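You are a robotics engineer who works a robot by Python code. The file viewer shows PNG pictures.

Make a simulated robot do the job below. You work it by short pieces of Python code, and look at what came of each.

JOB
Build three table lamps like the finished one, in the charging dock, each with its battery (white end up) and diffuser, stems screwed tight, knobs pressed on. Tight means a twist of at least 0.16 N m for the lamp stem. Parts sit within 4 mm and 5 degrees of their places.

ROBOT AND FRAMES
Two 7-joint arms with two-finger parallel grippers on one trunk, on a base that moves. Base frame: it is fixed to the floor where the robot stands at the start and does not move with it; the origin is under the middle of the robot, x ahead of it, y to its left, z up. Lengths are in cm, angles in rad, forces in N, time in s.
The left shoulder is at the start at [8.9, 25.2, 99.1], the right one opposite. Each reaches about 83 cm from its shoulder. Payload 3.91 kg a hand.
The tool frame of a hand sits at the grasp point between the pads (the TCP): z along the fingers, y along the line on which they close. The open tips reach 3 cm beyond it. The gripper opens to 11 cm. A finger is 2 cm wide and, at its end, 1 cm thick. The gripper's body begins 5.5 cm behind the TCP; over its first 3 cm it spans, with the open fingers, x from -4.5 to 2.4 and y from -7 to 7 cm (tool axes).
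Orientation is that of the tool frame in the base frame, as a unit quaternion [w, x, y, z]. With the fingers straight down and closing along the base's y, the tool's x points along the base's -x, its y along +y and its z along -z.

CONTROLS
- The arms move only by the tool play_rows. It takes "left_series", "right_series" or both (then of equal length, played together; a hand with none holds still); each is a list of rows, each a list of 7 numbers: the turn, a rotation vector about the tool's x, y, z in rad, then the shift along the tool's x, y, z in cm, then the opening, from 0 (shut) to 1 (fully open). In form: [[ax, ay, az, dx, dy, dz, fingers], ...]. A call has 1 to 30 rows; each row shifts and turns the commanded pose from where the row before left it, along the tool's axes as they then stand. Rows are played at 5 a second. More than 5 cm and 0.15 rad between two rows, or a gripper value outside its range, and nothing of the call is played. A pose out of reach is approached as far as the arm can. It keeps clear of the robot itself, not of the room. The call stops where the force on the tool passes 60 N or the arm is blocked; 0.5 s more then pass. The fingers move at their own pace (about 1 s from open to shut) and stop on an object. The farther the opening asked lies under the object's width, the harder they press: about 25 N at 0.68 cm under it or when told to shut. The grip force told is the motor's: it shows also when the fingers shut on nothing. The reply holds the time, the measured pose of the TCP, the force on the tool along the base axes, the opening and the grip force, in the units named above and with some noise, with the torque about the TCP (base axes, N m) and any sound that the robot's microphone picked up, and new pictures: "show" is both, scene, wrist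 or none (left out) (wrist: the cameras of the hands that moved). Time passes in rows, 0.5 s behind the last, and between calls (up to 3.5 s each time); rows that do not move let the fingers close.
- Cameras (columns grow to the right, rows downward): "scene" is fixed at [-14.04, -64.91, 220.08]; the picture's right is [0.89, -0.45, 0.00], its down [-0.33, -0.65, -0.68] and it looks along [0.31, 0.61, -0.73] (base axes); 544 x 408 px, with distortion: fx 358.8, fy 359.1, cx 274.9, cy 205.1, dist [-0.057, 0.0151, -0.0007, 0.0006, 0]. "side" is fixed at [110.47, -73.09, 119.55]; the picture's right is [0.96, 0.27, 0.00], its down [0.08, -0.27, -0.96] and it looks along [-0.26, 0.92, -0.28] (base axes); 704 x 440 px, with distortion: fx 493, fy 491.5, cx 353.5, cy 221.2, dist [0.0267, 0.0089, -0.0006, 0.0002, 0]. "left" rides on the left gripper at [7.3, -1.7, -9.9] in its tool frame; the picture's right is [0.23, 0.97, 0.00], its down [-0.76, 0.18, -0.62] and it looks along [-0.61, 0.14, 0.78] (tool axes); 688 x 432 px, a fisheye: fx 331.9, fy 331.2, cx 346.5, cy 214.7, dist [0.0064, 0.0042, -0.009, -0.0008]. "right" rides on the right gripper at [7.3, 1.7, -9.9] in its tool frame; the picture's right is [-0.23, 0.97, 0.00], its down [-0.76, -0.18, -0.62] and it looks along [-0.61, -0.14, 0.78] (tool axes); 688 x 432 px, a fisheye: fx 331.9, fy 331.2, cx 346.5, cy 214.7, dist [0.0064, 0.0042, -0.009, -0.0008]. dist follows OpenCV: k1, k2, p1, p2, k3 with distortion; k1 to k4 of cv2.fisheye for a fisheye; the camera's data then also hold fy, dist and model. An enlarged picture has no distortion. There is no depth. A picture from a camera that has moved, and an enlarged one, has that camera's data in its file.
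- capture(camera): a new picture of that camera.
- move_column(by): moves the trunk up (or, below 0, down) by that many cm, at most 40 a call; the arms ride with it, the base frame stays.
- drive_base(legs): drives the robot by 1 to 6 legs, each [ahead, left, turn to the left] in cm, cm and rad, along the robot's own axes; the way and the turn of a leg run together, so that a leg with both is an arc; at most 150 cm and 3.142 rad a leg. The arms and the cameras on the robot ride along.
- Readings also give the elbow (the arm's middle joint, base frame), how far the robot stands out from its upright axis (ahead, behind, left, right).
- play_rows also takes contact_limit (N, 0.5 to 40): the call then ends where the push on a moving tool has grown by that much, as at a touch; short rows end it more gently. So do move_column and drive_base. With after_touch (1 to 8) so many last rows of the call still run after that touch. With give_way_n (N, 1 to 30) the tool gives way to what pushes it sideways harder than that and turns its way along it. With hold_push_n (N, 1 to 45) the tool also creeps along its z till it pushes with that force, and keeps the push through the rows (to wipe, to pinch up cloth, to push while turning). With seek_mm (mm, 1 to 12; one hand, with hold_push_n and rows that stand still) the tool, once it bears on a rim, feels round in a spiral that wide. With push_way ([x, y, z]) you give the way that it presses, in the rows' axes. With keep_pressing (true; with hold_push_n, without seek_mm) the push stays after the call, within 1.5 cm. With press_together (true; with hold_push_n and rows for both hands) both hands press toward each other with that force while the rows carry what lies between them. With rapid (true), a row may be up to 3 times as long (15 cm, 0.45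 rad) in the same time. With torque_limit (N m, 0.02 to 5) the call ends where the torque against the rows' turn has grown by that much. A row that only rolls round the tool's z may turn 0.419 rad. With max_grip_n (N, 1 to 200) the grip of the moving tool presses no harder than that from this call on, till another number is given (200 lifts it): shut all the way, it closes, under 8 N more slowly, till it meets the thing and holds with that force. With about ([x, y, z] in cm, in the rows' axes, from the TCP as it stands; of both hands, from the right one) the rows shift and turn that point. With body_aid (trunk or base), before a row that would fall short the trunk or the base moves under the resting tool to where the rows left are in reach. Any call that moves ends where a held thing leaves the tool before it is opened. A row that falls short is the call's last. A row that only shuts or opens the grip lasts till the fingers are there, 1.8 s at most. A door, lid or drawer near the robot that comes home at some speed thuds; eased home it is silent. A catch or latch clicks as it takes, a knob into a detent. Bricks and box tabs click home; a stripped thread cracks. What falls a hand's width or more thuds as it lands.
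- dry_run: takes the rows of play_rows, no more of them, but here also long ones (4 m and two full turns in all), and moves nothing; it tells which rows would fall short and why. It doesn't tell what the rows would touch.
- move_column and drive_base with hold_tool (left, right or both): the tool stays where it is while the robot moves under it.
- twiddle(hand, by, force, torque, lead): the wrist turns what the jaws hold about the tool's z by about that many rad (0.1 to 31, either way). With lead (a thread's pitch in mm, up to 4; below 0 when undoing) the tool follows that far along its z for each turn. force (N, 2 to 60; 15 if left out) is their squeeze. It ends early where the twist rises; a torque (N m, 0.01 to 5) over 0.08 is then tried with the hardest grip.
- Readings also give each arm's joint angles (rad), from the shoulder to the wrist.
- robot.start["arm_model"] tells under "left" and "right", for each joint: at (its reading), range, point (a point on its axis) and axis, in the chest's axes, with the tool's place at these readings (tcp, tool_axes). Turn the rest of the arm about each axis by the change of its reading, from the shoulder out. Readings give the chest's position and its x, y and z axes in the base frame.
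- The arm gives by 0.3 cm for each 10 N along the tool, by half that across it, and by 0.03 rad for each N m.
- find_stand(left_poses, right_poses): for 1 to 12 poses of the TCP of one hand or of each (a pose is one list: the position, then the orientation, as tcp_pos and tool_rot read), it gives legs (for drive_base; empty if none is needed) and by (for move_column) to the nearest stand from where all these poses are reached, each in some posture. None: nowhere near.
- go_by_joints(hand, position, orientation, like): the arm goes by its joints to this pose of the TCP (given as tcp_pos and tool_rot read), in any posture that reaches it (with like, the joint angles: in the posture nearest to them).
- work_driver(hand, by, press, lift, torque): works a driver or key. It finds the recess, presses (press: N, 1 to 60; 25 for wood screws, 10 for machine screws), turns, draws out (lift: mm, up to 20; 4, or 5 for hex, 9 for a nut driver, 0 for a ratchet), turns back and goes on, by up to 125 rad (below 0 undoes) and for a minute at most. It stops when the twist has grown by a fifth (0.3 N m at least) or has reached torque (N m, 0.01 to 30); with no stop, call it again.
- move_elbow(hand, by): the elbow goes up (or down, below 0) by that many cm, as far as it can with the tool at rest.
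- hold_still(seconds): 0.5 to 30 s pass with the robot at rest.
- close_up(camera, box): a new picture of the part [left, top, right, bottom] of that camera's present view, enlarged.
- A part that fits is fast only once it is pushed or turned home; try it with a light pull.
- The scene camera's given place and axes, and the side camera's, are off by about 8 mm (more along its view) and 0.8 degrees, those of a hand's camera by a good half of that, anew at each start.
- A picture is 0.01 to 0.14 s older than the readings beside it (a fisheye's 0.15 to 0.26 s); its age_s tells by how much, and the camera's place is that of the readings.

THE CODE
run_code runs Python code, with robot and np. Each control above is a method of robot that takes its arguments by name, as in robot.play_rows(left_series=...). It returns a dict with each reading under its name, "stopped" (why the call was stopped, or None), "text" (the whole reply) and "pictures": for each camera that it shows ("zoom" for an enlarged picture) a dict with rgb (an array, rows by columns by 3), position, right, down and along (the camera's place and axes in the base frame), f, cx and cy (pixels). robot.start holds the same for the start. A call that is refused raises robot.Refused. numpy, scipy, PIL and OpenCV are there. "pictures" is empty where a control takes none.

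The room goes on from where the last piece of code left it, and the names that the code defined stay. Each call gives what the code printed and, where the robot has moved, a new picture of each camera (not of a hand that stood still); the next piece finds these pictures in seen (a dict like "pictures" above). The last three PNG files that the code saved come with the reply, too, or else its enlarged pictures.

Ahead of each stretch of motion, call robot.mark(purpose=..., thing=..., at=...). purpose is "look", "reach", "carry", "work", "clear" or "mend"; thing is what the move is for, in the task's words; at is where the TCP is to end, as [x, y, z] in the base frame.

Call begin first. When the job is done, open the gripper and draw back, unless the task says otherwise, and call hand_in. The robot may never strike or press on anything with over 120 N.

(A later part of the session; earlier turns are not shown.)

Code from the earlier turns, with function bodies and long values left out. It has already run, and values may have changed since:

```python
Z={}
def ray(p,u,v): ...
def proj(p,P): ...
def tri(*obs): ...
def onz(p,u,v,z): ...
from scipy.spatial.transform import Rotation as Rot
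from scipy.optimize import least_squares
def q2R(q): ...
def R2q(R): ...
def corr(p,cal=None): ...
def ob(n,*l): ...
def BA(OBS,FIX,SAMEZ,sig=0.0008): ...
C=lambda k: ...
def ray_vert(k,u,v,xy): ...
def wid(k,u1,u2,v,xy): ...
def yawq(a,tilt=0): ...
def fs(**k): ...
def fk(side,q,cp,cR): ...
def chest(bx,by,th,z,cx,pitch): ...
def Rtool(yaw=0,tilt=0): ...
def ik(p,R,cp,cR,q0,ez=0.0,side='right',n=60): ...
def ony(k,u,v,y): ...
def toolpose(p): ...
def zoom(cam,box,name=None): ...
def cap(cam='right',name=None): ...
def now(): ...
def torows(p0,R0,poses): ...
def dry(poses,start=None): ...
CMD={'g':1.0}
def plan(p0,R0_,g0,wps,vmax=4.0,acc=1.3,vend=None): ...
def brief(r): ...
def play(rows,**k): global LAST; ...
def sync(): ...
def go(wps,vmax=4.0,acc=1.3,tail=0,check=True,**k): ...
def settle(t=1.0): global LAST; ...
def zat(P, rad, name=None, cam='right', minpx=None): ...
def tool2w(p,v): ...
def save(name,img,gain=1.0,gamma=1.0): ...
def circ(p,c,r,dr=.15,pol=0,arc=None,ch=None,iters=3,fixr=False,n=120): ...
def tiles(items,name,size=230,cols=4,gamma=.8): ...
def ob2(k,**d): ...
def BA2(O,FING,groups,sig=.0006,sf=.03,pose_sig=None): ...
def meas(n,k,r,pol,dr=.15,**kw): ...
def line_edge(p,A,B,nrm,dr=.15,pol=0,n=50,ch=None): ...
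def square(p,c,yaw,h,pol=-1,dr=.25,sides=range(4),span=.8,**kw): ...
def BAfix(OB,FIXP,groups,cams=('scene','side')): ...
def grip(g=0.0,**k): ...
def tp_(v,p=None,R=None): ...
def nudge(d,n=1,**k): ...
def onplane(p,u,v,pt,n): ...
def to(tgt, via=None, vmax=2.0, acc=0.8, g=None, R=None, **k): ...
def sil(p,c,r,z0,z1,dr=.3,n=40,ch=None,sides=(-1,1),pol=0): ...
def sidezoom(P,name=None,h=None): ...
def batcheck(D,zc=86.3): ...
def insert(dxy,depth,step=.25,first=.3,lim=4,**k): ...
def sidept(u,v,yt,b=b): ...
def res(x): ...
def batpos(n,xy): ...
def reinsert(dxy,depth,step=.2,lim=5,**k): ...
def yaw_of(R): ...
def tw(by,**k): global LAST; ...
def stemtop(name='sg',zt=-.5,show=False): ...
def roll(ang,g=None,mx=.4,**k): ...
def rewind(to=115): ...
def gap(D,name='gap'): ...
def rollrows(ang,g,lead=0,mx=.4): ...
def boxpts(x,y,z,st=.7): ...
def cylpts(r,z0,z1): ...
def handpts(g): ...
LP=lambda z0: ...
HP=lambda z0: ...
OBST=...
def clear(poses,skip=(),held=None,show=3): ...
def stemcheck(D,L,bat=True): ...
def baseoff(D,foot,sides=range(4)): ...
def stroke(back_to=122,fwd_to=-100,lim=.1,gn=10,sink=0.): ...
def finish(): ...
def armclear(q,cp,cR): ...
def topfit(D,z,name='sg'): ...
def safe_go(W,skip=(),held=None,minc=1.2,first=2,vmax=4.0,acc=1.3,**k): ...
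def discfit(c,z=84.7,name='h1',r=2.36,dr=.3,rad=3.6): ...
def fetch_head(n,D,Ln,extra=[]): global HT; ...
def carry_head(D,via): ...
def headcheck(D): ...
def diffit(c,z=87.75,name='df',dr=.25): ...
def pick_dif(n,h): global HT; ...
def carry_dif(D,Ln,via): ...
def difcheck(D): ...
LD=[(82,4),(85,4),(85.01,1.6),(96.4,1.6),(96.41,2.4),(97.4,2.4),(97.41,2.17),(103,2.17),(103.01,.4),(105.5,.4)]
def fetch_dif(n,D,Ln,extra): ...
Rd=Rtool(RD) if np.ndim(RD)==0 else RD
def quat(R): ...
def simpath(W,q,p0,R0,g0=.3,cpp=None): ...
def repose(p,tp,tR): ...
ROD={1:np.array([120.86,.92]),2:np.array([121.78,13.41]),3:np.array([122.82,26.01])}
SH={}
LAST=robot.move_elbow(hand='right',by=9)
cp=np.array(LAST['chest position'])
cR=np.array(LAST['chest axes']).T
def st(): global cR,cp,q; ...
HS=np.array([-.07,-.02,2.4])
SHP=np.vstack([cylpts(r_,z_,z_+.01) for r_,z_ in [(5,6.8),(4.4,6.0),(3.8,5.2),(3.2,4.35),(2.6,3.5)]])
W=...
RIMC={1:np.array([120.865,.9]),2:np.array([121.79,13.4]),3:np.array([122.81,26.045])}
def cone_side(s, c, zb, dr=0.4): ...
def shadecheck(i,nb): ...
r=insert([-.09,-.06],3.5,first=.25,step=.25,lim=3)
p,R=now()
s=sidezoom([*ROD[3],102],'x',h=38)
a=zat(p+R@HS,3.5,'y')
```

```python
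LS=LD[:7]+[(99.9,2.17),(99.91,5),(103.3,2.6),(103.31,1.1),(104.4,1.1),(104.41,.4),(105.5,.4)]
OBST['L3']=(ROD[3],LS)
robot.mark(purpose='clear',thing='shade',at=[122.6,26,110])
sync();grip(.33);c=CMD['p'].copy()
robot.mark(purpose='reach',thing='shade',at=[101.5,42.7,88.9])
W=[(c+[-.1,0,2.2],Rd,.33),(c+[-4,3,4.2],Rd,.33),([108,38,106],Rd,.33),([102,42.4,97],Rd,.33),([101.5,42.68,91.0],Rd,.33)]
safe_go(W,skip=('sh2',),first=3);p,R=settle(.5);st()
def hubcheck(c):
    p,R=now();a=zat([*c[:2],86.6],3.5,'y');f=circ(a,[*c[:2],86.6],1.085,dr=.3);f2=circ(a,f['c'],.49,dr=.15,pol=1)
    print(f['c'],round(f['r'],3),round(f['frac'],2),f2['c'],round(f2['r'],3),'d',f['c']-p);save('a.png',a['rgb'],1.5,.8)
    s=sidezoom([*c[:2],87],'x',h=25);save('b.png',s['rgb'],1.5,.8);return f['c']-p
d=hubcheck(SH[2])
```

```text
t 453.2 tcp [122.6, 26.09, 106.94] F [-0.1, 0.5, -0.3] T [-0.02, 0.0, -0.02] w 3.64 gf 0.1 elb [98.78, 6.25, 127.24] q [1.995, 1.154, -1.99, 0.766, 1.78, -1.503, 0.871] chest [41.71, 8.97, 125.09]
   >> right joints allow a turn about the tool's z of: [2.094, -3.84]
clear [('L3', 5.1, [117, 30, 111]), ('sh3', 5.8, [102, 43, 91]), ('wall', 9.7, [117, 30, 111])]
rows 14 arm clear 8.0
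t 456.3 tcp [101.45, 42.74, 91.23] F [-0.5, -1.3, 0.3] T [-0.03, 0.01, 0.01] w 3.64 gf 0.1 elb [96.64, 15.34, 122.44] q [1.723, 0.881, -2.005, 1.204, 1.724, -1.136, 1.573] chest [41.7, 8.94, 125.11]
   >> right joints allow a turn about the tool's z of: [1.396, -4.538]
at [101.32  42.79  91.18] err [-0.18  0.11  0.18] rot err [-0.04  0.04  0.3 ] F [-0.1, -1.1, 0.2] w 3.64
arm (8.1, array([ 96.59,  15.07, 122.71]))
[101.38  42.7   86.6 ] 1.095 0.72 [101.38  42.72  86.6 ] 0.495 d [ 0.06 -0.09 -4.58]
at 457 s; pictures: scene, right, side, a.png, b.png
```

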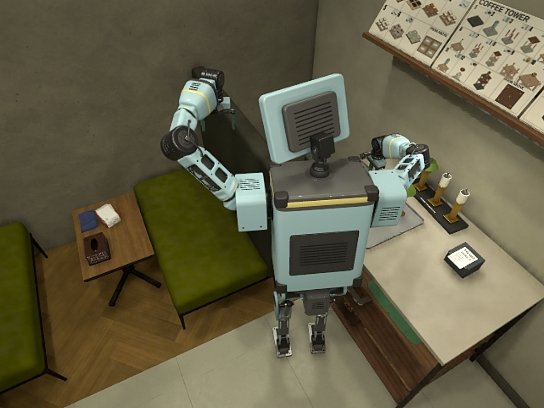

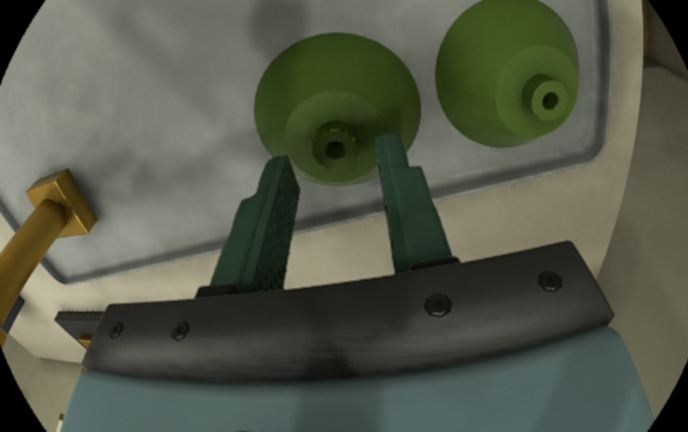

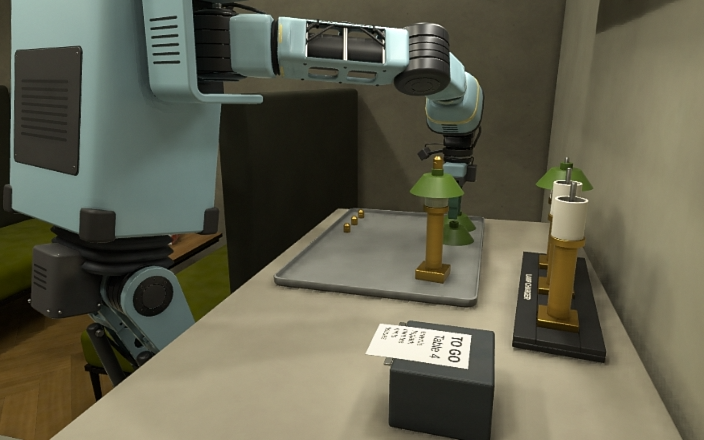

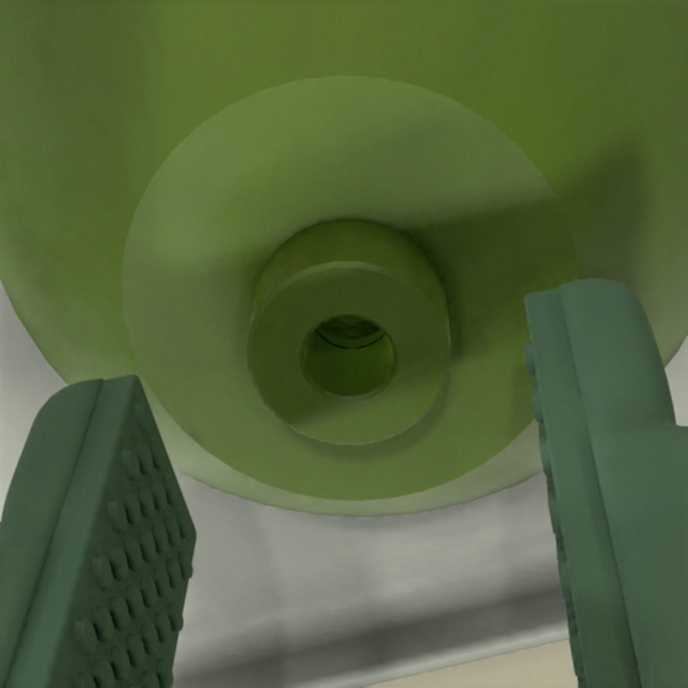

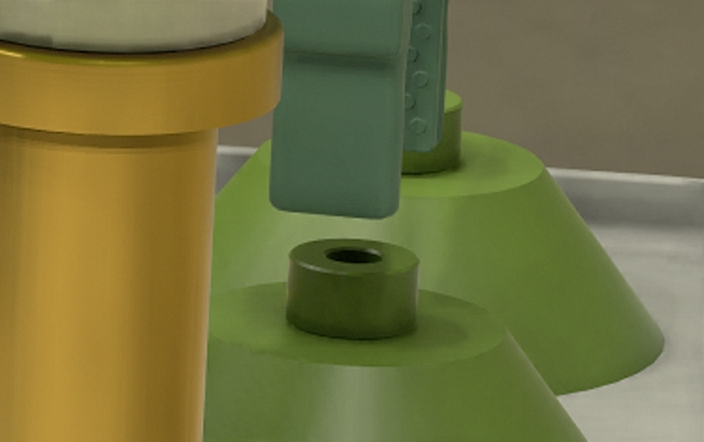

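```python
def takeshade(d):
    c=CMD['p'].copy();dz=d[2]+2.42
    ps=[(c+[d[0]*.6,d[1]*.6,dz*.36],Rd,.31),(c+[d[0]*.8,d[1]*.8,dz*.73],Rd,.29),(c+[d[0]*.8,d[1]*.8,dz],Rd,.28)]
    r=play(torows(c,CMD['R'],ps),contact_limit=5);CMD['p']=ps[-1][0];CMD['g']=.28
    if r['stopped']: raise RuntimeError('touch')
    grip(0,max_grip_n=25);p,R=now()
    a=zat(p+R@HS,3.5,'y');f=circ(a,p+R@HS,.49,dr=.25,pol=1);print(p,'hole in tool',R.T@(f['c']-p),f['r']);save('a0.png',a['rgb'],1.5,.8)
    assert 1.9<LAST['right_gripper_width']<2.25
    return R.T@(f['c']-p)
HS=takeshade(d);del OBST['sh2']
robot.mark(purpose='carry',thing='shade',at=[121.8,13.4,106.8])
t=np.array([*ROD[2],0])-Rd@[HS[0],HS[1],0]+[-.05,-.03,0]
c=CMD['p'].copy()
W=[(c+[.1,0,4],Rd,0),([104,39.5,103],Rd,0),([110.5,30,113],Rd,0),([117.5,19.5,114.8],Rd,0),(t+[0,0,113.4],Rd,0),(t+[0,0,109.9],Rd,0)]
ps=plan(CMD['p'],CMD['R'],0,W,3.6,1.0);print(np.round([p_[0] for p_ in ps],1))
clear(ps[2:-3],held=(.19,SHP),show=5)
```

```text
t 458.2 tcp [101.47, 42.62, 89.06] F [0.1, 0.4, 0.2] T [-0.02, -0.03, 0.0] w 3.11 gf 0.0 elb [96.26, 15.43, 121.64] q [1.672, 0.864, -1.997, 1.168, 1.721, -1.101, 1.557] chest [41.7, 8.94, 125.11]
   >> right joints allow a turn about the tool's z of: [1.396, -4.538]
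t 458.7 tcp [101.46, 42.63, 89.06] F [0.4, 0.7, -0.2] T [0.03, -0.01, -0.01] w 2.1 gf 24.8 elb [96.35, 15.36, 121.71] q [1.672, 0.862, -1.997, 1.168, 1.721, -1.101, 1.557] chest [41.69, 8.95, 125.11]
   >> right joints allow a turn about the tool's z of: [1.396, -4.538]
[101.59  42.67  88.92] hole in tool [0.02 0.   2.4 ] 0.4877318797069947
[[101.5  42.6  89.5]
 [101.6  42.6  91.2]
 [101.7  42.6  93.9]
 [102.3  41.8  97.4]
 [103.2  40.6 100.6]
 [104.3  39.1 103.7]
 [105.5  37.3 106.6]
 [106.9  35.3 109.2]
 [108.5  32.9 111.4]
 [110.3  30.3 112.9]
 [112.3  27.3 113.7]
 [114.2  24.4 114.4]
 [116.2  21.4 114.7]
 [118.2  18.4 114.8]
 [120.3  15.5 114.4]
 [121.7  13.4 113.5]
 [121.7  13.4 111.5]
 [121.7  13.4 110.3]
 [121.7  13.4 109.9]]
clear [('L2', 2.6, [118, 18, 115]), ('L3', 3.6, [116, 21, 115]), ('sh3', 3.8, [102, 43, 94]), ('wall', 4.8, [122, 13, 113]), ('L1', 6.5, [122, 13, 113])]
at 459 s; pictures: scene, right, side, a0.png
```

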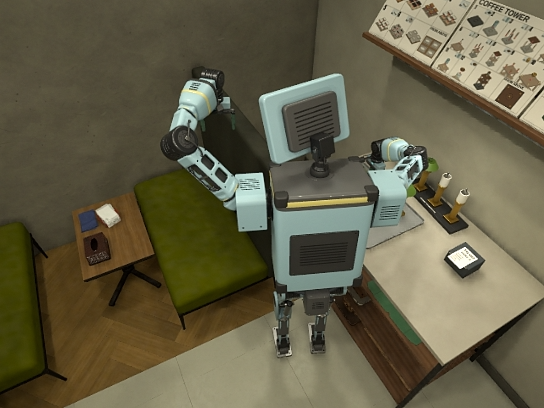

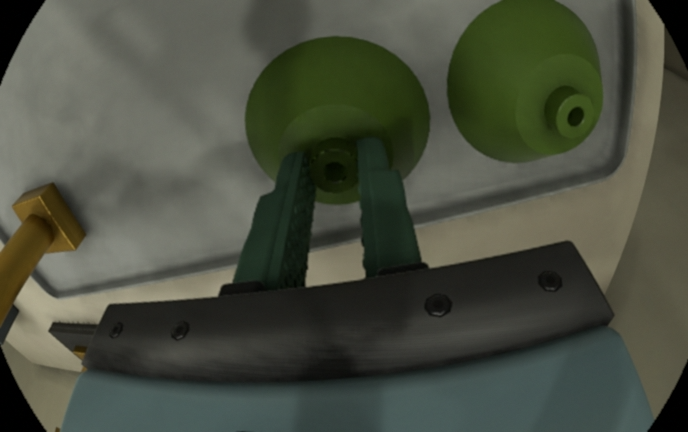

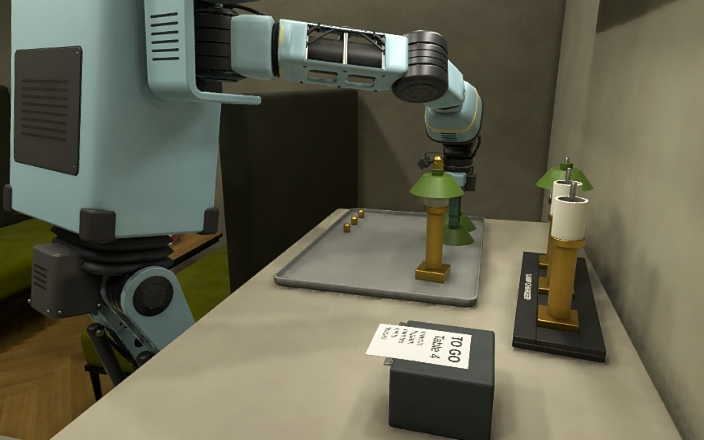

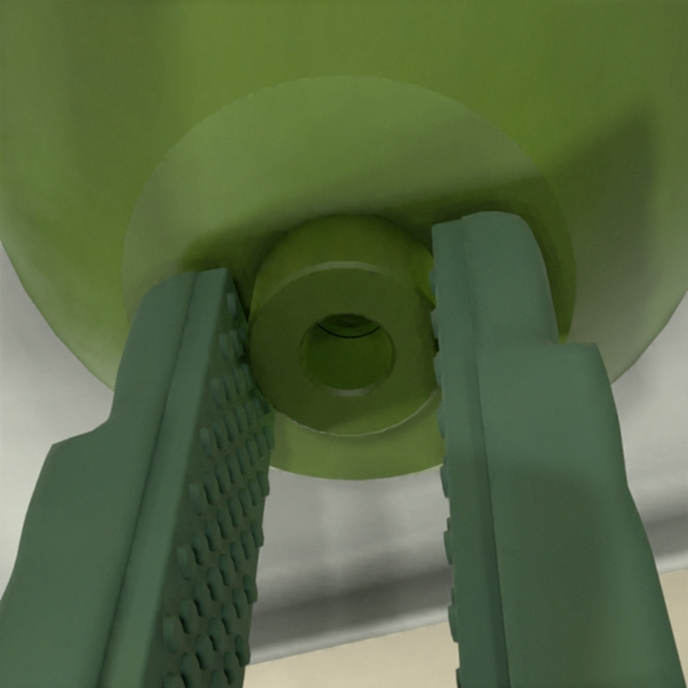

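```python
r=safe_go(W,held=(.19,SHP),skip=('L2',),vmax=3.6,acc=1.0);p,R=settle(.5);st()
out=shadecheck(2,(1,))
s=sidezoom([*ROD[2],103.5],'x',h=38);save('b.png',s['rgb'],1.4,.8)
# far lamp's shade as a second reference
tp,tR=now();b=repose(zat([*ROD[3],104],3.4),tp,tR);f=circ(b,[*ROD[3],104.35],1.085,dr=.35,pol=0);print('L3 hub',f['c'][:2]-ROD[3],f['r'],f['frac']);save('a.png',b['rgb'],1.4,.8)
```

```text
clear [('L3', 3.6, [116, 21, 115]), ('sh3', 3.8, [102, 43, 94]), ('wall', 4.8, [122, 13, 110]), ('L1', 5.3, [122, 13, 110])]
rows 19 arm clear 7.2
t 462.8 tcp [121.83, 13.33, 109.96] F [0.9, 0.3, -0.4] T [0.0, 0.02, 0.0] w 2.1 gf 25.3 elb [98.43, -6.37, 125.8] q [2.152, 1.538, -1.854, 1.129, 1.531, -1.682, 0.864] chest [41.69, 8.72, 125.32]
   >> right joints allow a turn about the tool's z of: [2.094, -3.84]
at [121.82  13.3  109.9 ] err [ 0.08 -0.08  0.  ] rot err [ 0.06 -0.03  0.27] F [0.5, -1.0, -0.9] w 2.1
arm (19.7, array([ 98.38,  -6.42, 125.74]))
tcp [121.82  13.3  109.9 ] shade rim [121.8   13.28 103.1 ] 5.001 0.93 hole [121.79  13.29 107.5 ] 0.492 0.84
 nb 1 [-0.18  0.  ] 1.802 0.92 view [ 0.35 -0.91]
 side: shade off 0.127 r0 4.94 0.749 0.975
L3 hub [-0.12 -0.11] 1.0953247648490267 0.6833333333333333
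at 463 s; pictures: scene, right, side, t.png, b.png, a.png
```

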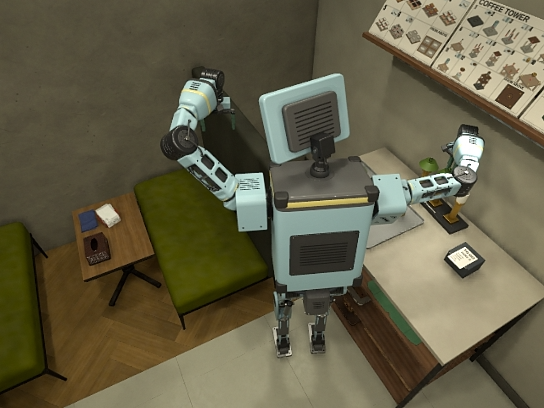

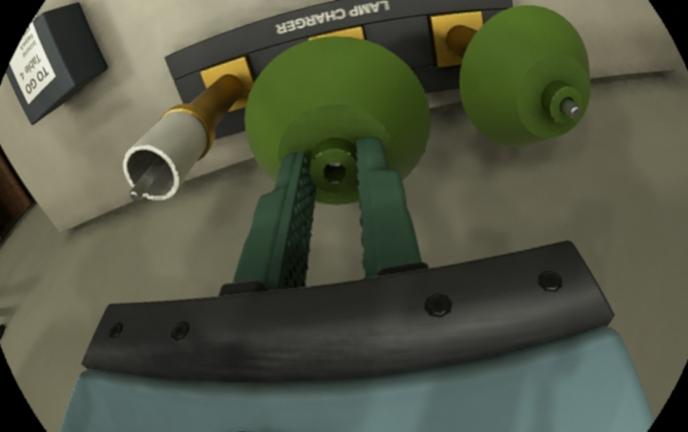

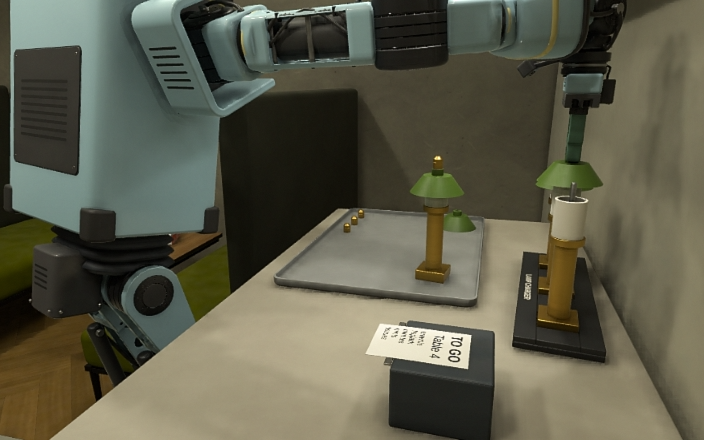

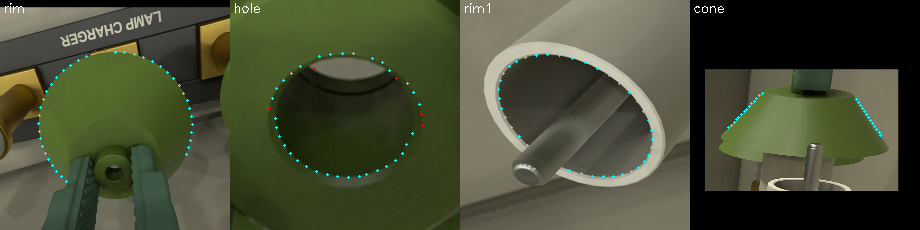

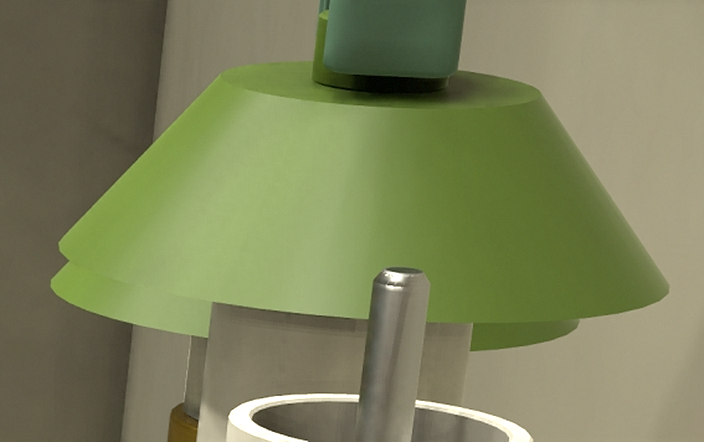

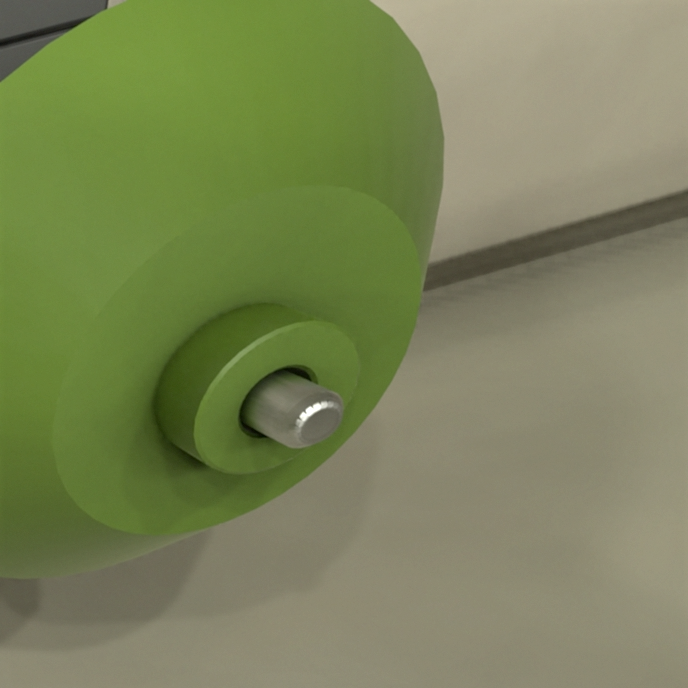

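```python
r=insert([-.14,.06],3.5,first=.25,step=.25,lim=3)
p,R=now();print(p,'hub top z',p[2]-HS[2],r['stopped'])
s=sidezoom([*ROD[2],102],'x',h=38);save('b.png',s['rgb'],1.4,.8)
a=zat(p+R@HS,3.5,'y');save('a.png',a['rgb'],1.5,.8)
```

```text
t 466.8 tcp [121.73, 13.52, 106.82] F [0.3, -0.2, -0.4] T [-0.02, 0.0, -0.04] w 2.1 gf 25.1 elb [98.1, -6.66, 125.19] q [2.082, 1.548, -1.881, 1.147, 1.567, -1.592, 0.874] chest [41.68, 8.73, 125.32]
   >> right joints allow a turn about the tool's z of: [2.094, -3.84] | stopped in row 14 (right hand): the force on the tool changed by as much as was asked; the commanded pose now lies on the row's line, as far along as the tool got
[121.7   13.45 106.92] hub top z 104.52503871148838 stopped in row 14 (right hand): the force on the tool changed by as much as was asked; the commanded pose now lies on the row's line, as far along as the tool got
at 467 s; pictures: scene, right, side, b.png, a.png
```

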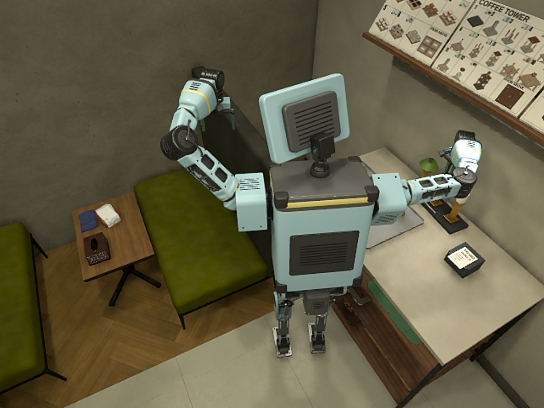

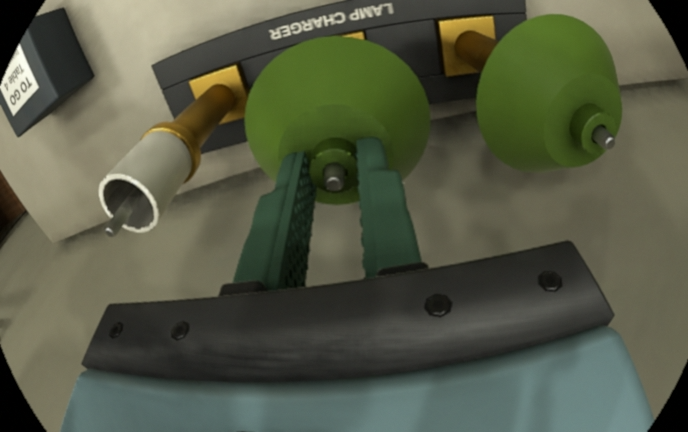

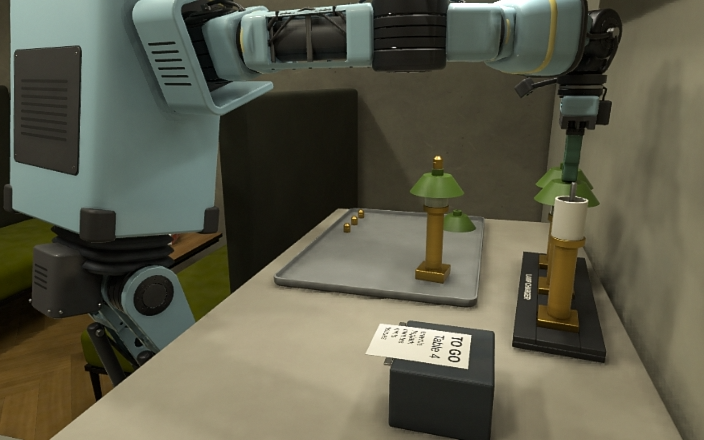

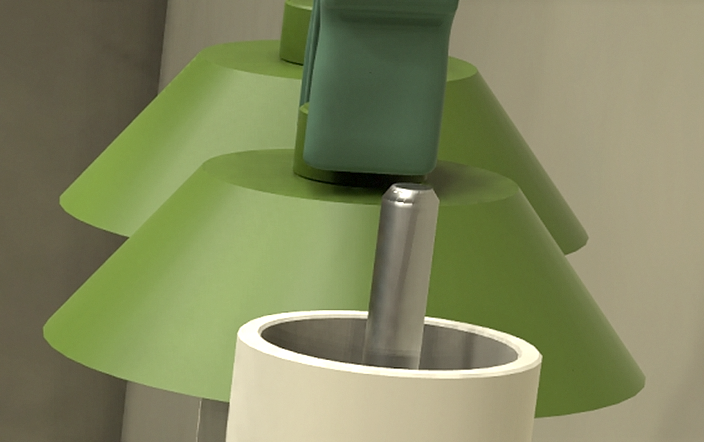

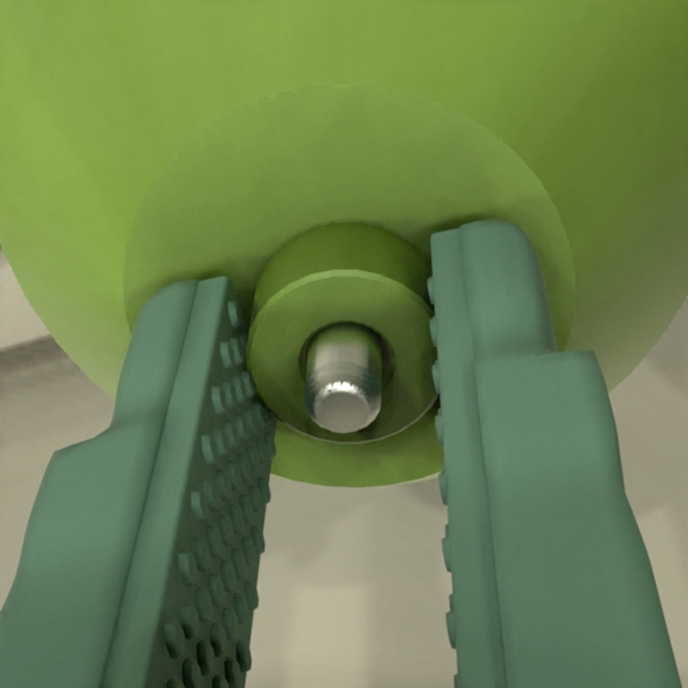

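```python
for z in (106,102,99,96):
    print(z);dry([(np.array([112,35,110.]),Rd),(np.array([101.4,53.65,z]),Rd)])
```

```text
106
every row is in reach
102
every row is in reach
99
every row is in reach
96
every row is in reach
at 467 s; pictures: scene, side
```

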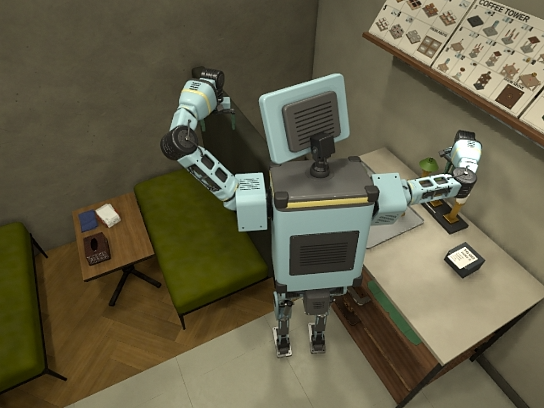

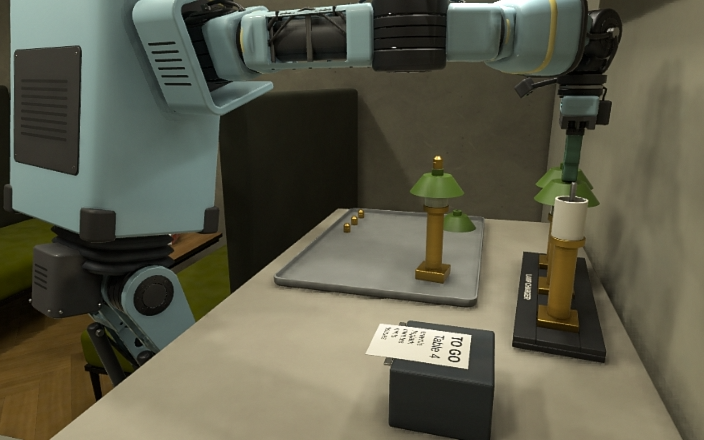

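```python
a=zoom('scene',[130,50,430,400],'sc');save('a.png',a['rgb'],1.8,.7)
b=zoom('side',[0,60,400,440],'sd');save('b.png',b['rgb'],1.8,.7)
l=cap('left','lf');save('c.png',l['rgb'],1.6,.7)
print(a['rgb'].shape,b['rgb'].shape)
```

```text
(410, 544, 3) (442, 704, 3)
at 467 s; pictures: a.png, b.png, c.png
```

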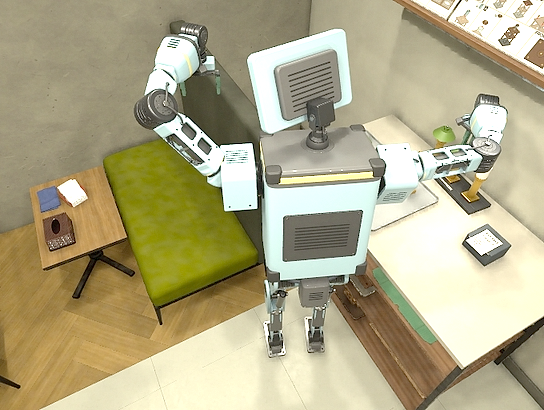

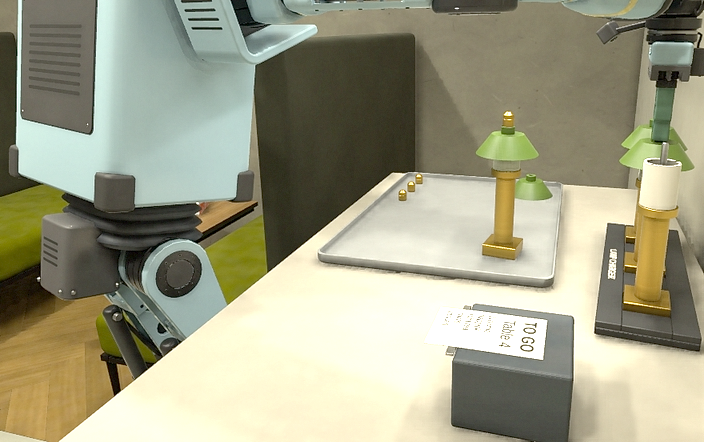

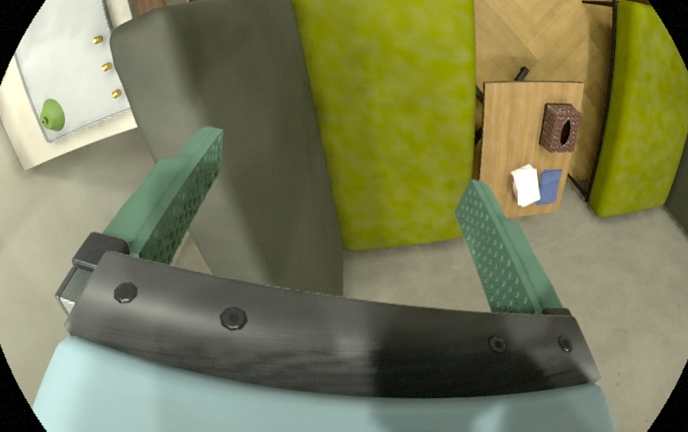

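```python
def tri(rays):
    A=np.zeros((3,3));b=np.zeros(3)
    for o,d in rays:
        d=d/np.linalg.norm(d);M=np.eye(3)-np.outer(d,d);A+=M;b+=M@o
    x=np.linalg.solve(A,b);return x,[round(float(np.linalg.norm(np.cross(x-o,d/np.linalg.norm(d)))),1) for o,d in rays]
L=Z['lf']
print('near top corner',tri([ray(Z['sd'],256,64),ray(L,113,33)]))
for uv in[(155,305),(258,263),(104,158)]: print('bench',onz(Z['sc'],*uv,45))
for uv in[(60,440),(250,283),(392,174)]: print('table edge',onz(Z['sd'],*uv,81.8))
for uv in[(275,357),(316,352),(272,325),(314,322)]: print('feet',onz(Z['sc'],*uv,2))
for uv in[(350,322),(415,408),(332,290)]: print('lower shelf?',onz(Z['sc'],*uv,0),onz(Z['sc'],*uv,20))
print('chest corner',ray_vert('sd',250,200,[62,14]) if 'sd' in Z else None)
print(robot.start['text'][:1500] if 'text' in robot.start else robot.start.keys())
```

```text
near top corner (array([ 44.84,  43.21, 112.02]), [3.1, 3.1])
bench [-20.29  34.68  45.  ]
bench [31.16 33.35 45.  ]
bench [-20.71 142.82  45.  ]
table edge [ 66.59 -38.7   81.8 ]
table edge [65.92 -4.04 81.8 ]
table edge [67.15 62.5  81.8 ]
feet [25.49  3.06  2.  ]
feet [45.8  -4.34  2.  ]
feet [31.95 18.93  2.  ]
feet [53.34 10.04  2.  ]
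lower shelf? [71.78  1.73  0.  ] [63.98 -4.33 20.  ]
lower shelf? [ 75.07 -48.12   0.  ] [ 66.98 -49.65  20.  ]
lower shelf? [73.54 22.63  0.  ] [65.58 14.67 20.  ]
chest corner [56.62 10.57 89.61]
t: 0.0
left_tcp_pos: [35.33, 35.36, 113.49]
left_tool_rot: [0.0, 0.0, 1.0, 0.0]
left_wrist_force: [0.0, -0.6, 0.3]
left_ft_torque: [-0.01, 0.03, -0.04]
left_gripper_width: 10.98
left_finger_force: 0.1
left_joint angles: [0.639, 2.217, 0.658, 1.836, 2.417, -1.895, 0.639]
left_elbow: [11.3, 50.77, 120.57]
right_tcp_pos: [43.14, 2.21, 108.53]
right_tool_rot: [0.0, 0.0, 1.0, -0.001]
right_wrist_force: [-0.2, 0.0, 0.5]
right_ft_torque: [-0.01, 0.01, -0.02]
right_gripper_width: 10.98
right_finger_force: 0.1
right_joint angles: [2.609, 0.075, -1.183, 1.435, 1.955, -2.011, 1.527]
right_elbow: [39.3, -25.06, 113.41]
trunk travel left (down, up): [-25.0, 26.4]
robot x, y, heading: [0.2, -0.3, 0.001]
stands out: [48.6, 32.1, 58.8, 32.0]
chest position: [7.42, -0.01, 100.26]
chest axes: [[0.8068, 0.0, -0.5908], [0.0, 1.0, 0.0], [0.5908, 0.0, 0.8068]]
at 467 s; pictures: none, as the robot has not moved
```

```python
def Rlean(psi,th):
    Rz=Rot.from_rotvec([0,0,np.radians(psi)]).as_matrix()
    return Rz@Rd@Rot.from_rotvec([0,-np.radians(th),0]).as_matrix()
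print(Rlean(0,10)[:,2],Rlean(50,10)[:,2])
st()
for psi,th in[(0,15),(30,10),(45,8),(45,10),(45,12)]:
    Rl=Rlean(psi,th)
    if Rl[0,2]<0: print('sign');break
    P=np.array([*SH[3][:2],86.6])-Rl@[0,0,2.5]
    q1,e,er,pts=ik(P,Rl,cp,cR,np.array([1.6,.5,-1.9,.6,1.7,-1.1,1.5]),n=40)
    print(psi,th,'d',round(np.linalg.norm(pts[5]-pts[1]),1),np.round(q1,2),armclear(q1,cp,cR));dry([(np.array([112,35,110.]),Rd),(P+[0,0,8],Rl),(P,Rl)])
```

```text
[ 0.17 -0.01 -0.98] [ 0.12  0.12 -0.98]
arm (18.3, array([ 98.31,  -6.68, 125.27]))
0 15 d 62.8 [ 1.5   0.44 -1.7   0.61  1.36 -1.23  1.55] (11.3, array([ 87.46,  25.88, 116.84]))
every row is in reach
30 10 d 62.1 [ 1.49  0.53 -1.65  0.71  1.44 -1.16  0.99] (9.0, array([ 89.69,  23.76, 117.02]))
every row is in reach
45 8 d 62.4 [ 1.48  0.54 -1.63  0.67  1.49 -1.16  0.67] (8.9, array([ 89.71,  23.69, 116.88]))
every row is in reach
45 10 d 61.8 [ 1.49  0.57 -1.64  0.75  1.45 -1.13  0.73] (8.2, array([ 90.49,  22.88, 117.04]))
every row is in reach
45 12 d 61.1 [ 1.49  0.6  -1.66  0.82  1.42 -1.1   0.78] (7.7, array([ 91.12,  22.18, 117.19]))
every row is in reach
at 467 s; pictures: scene, side
```

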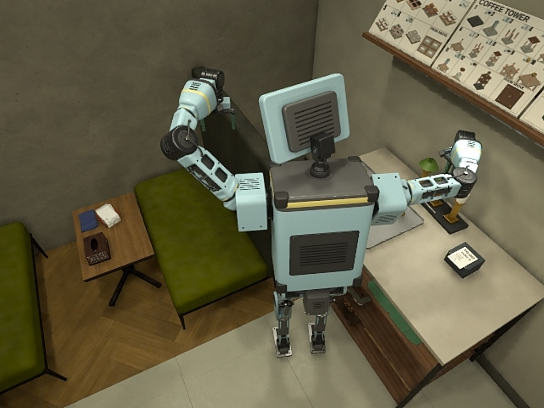

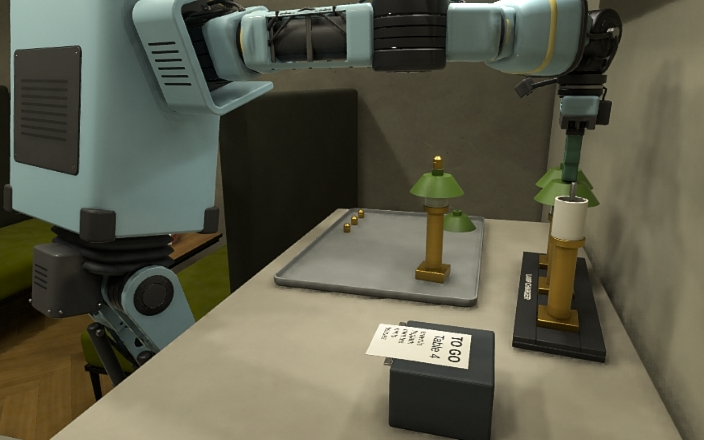

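```python
OBST['L2']=(ROD[2],LS)
Rl=Rlean(38,8);P3=np.array([*SH[3][:2],86.6])-Rl@[0,0,2.5]
dry([(np.array([112,35,110.]),Rd),(P3+[0,0,8],Rl),(P3-[0,0,.3],Rl)])
robot.mark(purpose='clear',thing='shade',at=[121.6,13.4,110])
sync();grip(.33);c=CMD['p'].copy()
robot.mark(purpose='reach',thing='shade',at=[float(x) for x in P3])
W=[(c+[-.1,0,2.2],Rd,.33),(c+[-4,5,4.4],Rd,.33),([109,37,107.5],Rlean(20,4),.33),(P3+[.5,-1,8],Rl,.33),(P3+[0,0,2.15],Rl,.33)]
safe_go(W,skip=('sh3',),first=3);p,R=settle(.5);st()
d=hubcheck(SH[3]);print('want',-(Rl@[0,0,2.5]),'->move',d-Rl@[0,0,2.5])
```

```text
every row is in reach
t 467.3 tcp [121.72, 13.53, 106.82] F [-0.4, -0.8, 0.5] T [0.0, 0.04, -0.03] w 3.61 gf 0.0 elb [98.1, -6.66, 125.19] q [2.082, 1.548, -1.881, 1.147, 1.567, -1.592, 0.874] chest [41.69, 8.73, 125.32]
   >> right joints allow a turn about the tool's z of: [2.094, -3.84]
clear [('L2', 5.1, [117, 19, 111]), ('L3', 5.8, [117, 19, 111]), ('wall', 9.4, [117, 19, 111])]
rows 18 arm clear 10.7
t 471.3 tcp [101.18, 53.52, 91.2] F [1.2, 0.2, -0.2] T [0.01, 0.0, 0.01] w 3.61 gf 0.0 elb [90.32, 23.9, 119.66] q [1.588, 0.546, -1.841, 0.716, 1.646, -1.138, 0.817] chest [41.51, 8.71, 125.3]
   >> right joints allow a turn about the tool's z of: [2.094, -3.84]
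at [101.06  53.47  91.13] err [-0.01  0.03 -0.09] rot err [0.17 0.06 0.05] F [-0.2, -0.2, -0.4] w 3.61
arm (10.6, array([ 90.07,  23.89, 119.42]))
[101.32  53.76  86.6 ] 1.092 0.92 [101.32  53.75  86.6 ] 0.483 d [ 0.25  0.28 -4.53]
want [-0.29 -0.19  2.48] ->move [-0.04  0.09 -2.06]
at 472 s; pictures: scene, right, side, a.png, b.png
```

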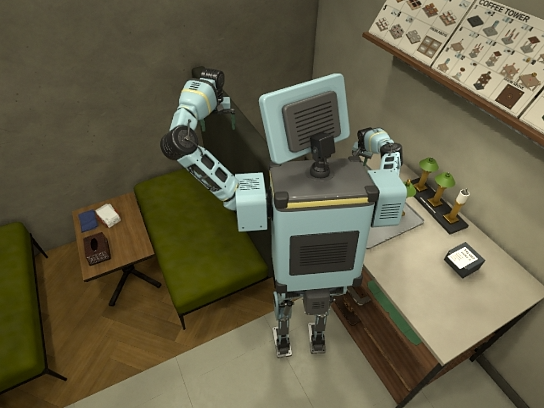

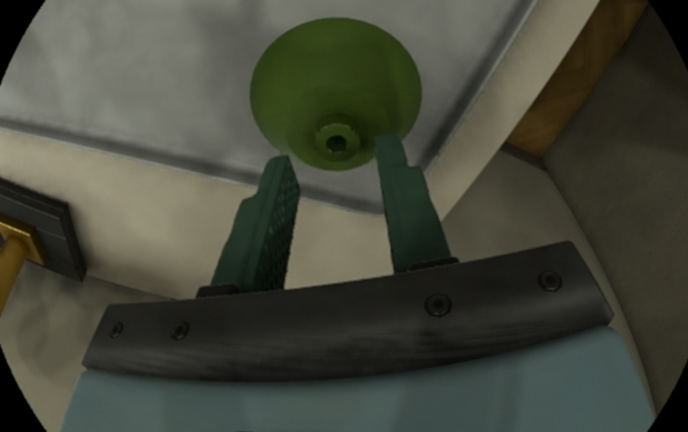

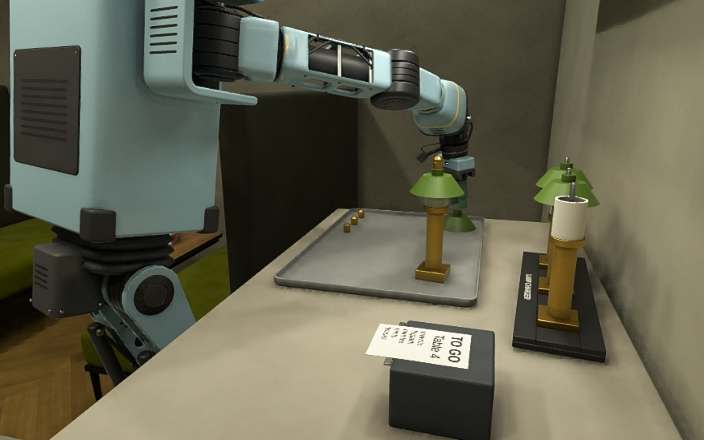

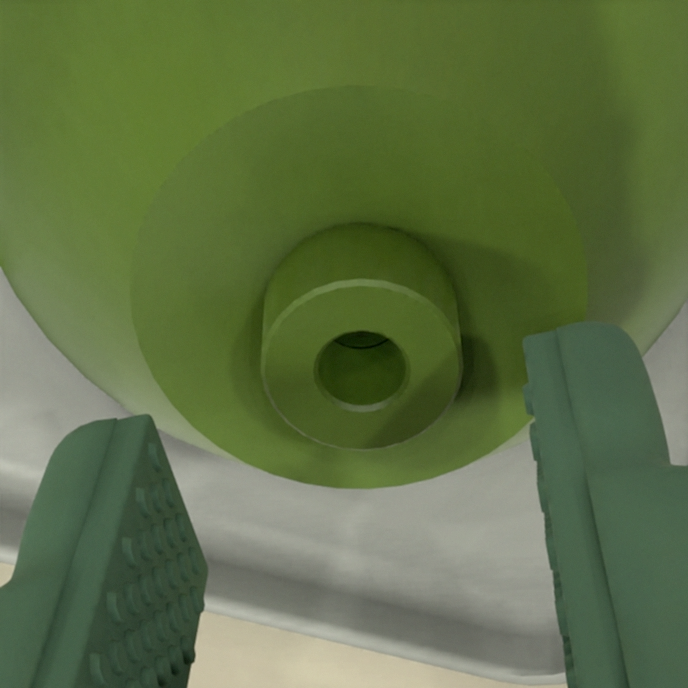

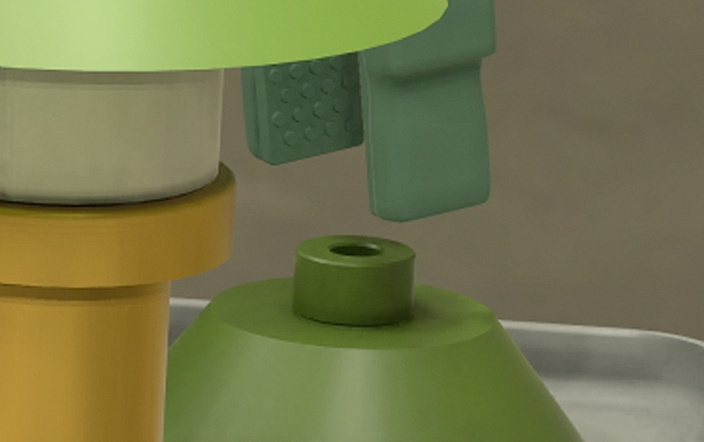

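```python
m=d-Rl@[0,0,2.5];c=CMD['p'].copy()
ps=[(c+m*[.6,.6,.36],Rl,.31),(c+m*[.8,.8,.73],Rl,.29),(c+m*[.8,.8,1],Rl,.28)]
r=play(torows(c,CMD['R'],ps),contact_limit=5);CMD['p']=ps[-1][0];CMD['g']=.28
assert not r['stopped']
grip(0,max_grip_n=25);p,R=now();HS=np.array([0,0,2.5])
a=zat(p+R@HS,3.5,'y');f=circ(a,p+R@HS,.49,dr=.25,pol=1);HS=R.T@(f['c']-p);print(p,'hole in tool',HS,f['r']);save('a0.png',a['rgb'],1.5,.8)
s=sidezoom([*SH[3][:2],86],'x',h=25);save('b.png',s['rgb'],1.5,.8)
del OBST['sh3']
R1=Rlean(0,8);SHP3=((SHP-[0,0,2.4])@Rd.T)@R1+HS
t=np.array([*ROD[1],107.5])-R1@HS+[-.03,0,0]
c=CMD['p'].copy()
W=[(c+[.1,-.2,4],Rl,0),([104,47,103],Rlean(32,8),0),([109.5,31,113.5],Rlean(16,8),0),([115.5,10,115],R1,0),(t+[0,0,3.6],R1,0),(t,R1,0)]
ps=plan(CMD['p'],CMD['R'],0,W,4,1.0);print(np.round([p_[0] for p_ in ps],1))
clear(ps[2:-3],held=(.19,SHP3),show=5)
```

```text
t 473.2 tcp [101.15, 53.62, 89.1] F [0.0, 0.7, 0.3] T [0.0, 0.02, 0.01] w 3.1 gf 0.2 elb [88.95, 24.6, 117.96] q [1.543, 0.51, -1.824, 0.641, 1.648, -1.114, 0.784] chest [41.51, 8.72, 125.3]
   >> right joints allow a turn about the tool's z of: [2.094, -3.665]
t 473.8 tcp [101.15, 53.62, 89.08] F [0.4, -0.2, -0.7] T [0.01, 0.01, -0.02] w 2.07 gf 24.8 elb [88.95, 24.6, 117.96] q [1.543, 0.51, -1.824, 0.641, 1.648, -1.114, 0.784] chest [41.51, 8.73, 125.3]
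   >> right joints allow a turn about the tool's z of: [2.094, -3.665]
[101.16  53.48  88.94] hole in tool [-0.01 -0.02  2.5 ] 0.48341669524595915
[[101.   53.5  89.8]
 [101.1  53.4  91.5]
 [101.2  53.2  94.1]
 [101.9  51.8  97.3]
 [102.9  49.5 100.3]
 [104.   47.  103. ]
 [105.   44.3 105.7]
 [106.   41.5 108.1]
 [107.1  38.5 110.3]
 [108.1  35.2 112.2]
 [109.3  31.7 113.4]
 [110.4  28.  113.9]
 [111.3  24.3 114.3]
 [112.3  20.5 114.6]
 [113.3  16.8 114.8]
 [114.4  13.1 115. ]
 [115.7   9.4 115. ]
 [117.5   6.  114.8]
 [119.2   3.  114.4]
 [120.5   1.  113.5]
 [120.5   1.  111.5]
 [120.5   1.  110.4]
 [120.5   1.  110. ]]
clear [('L1', 2.5, [117, 6, 115]), ('L2', 3.1, [114, 13, 115]), ('L3', 5.5, [111, 24, 114]), ('wall', 6.2, [120, 1, 113]), ('lamp', 7.4, [112, 21, 115])]
at 474 s; pictures: scene, right, side, a0.png, b.png
```

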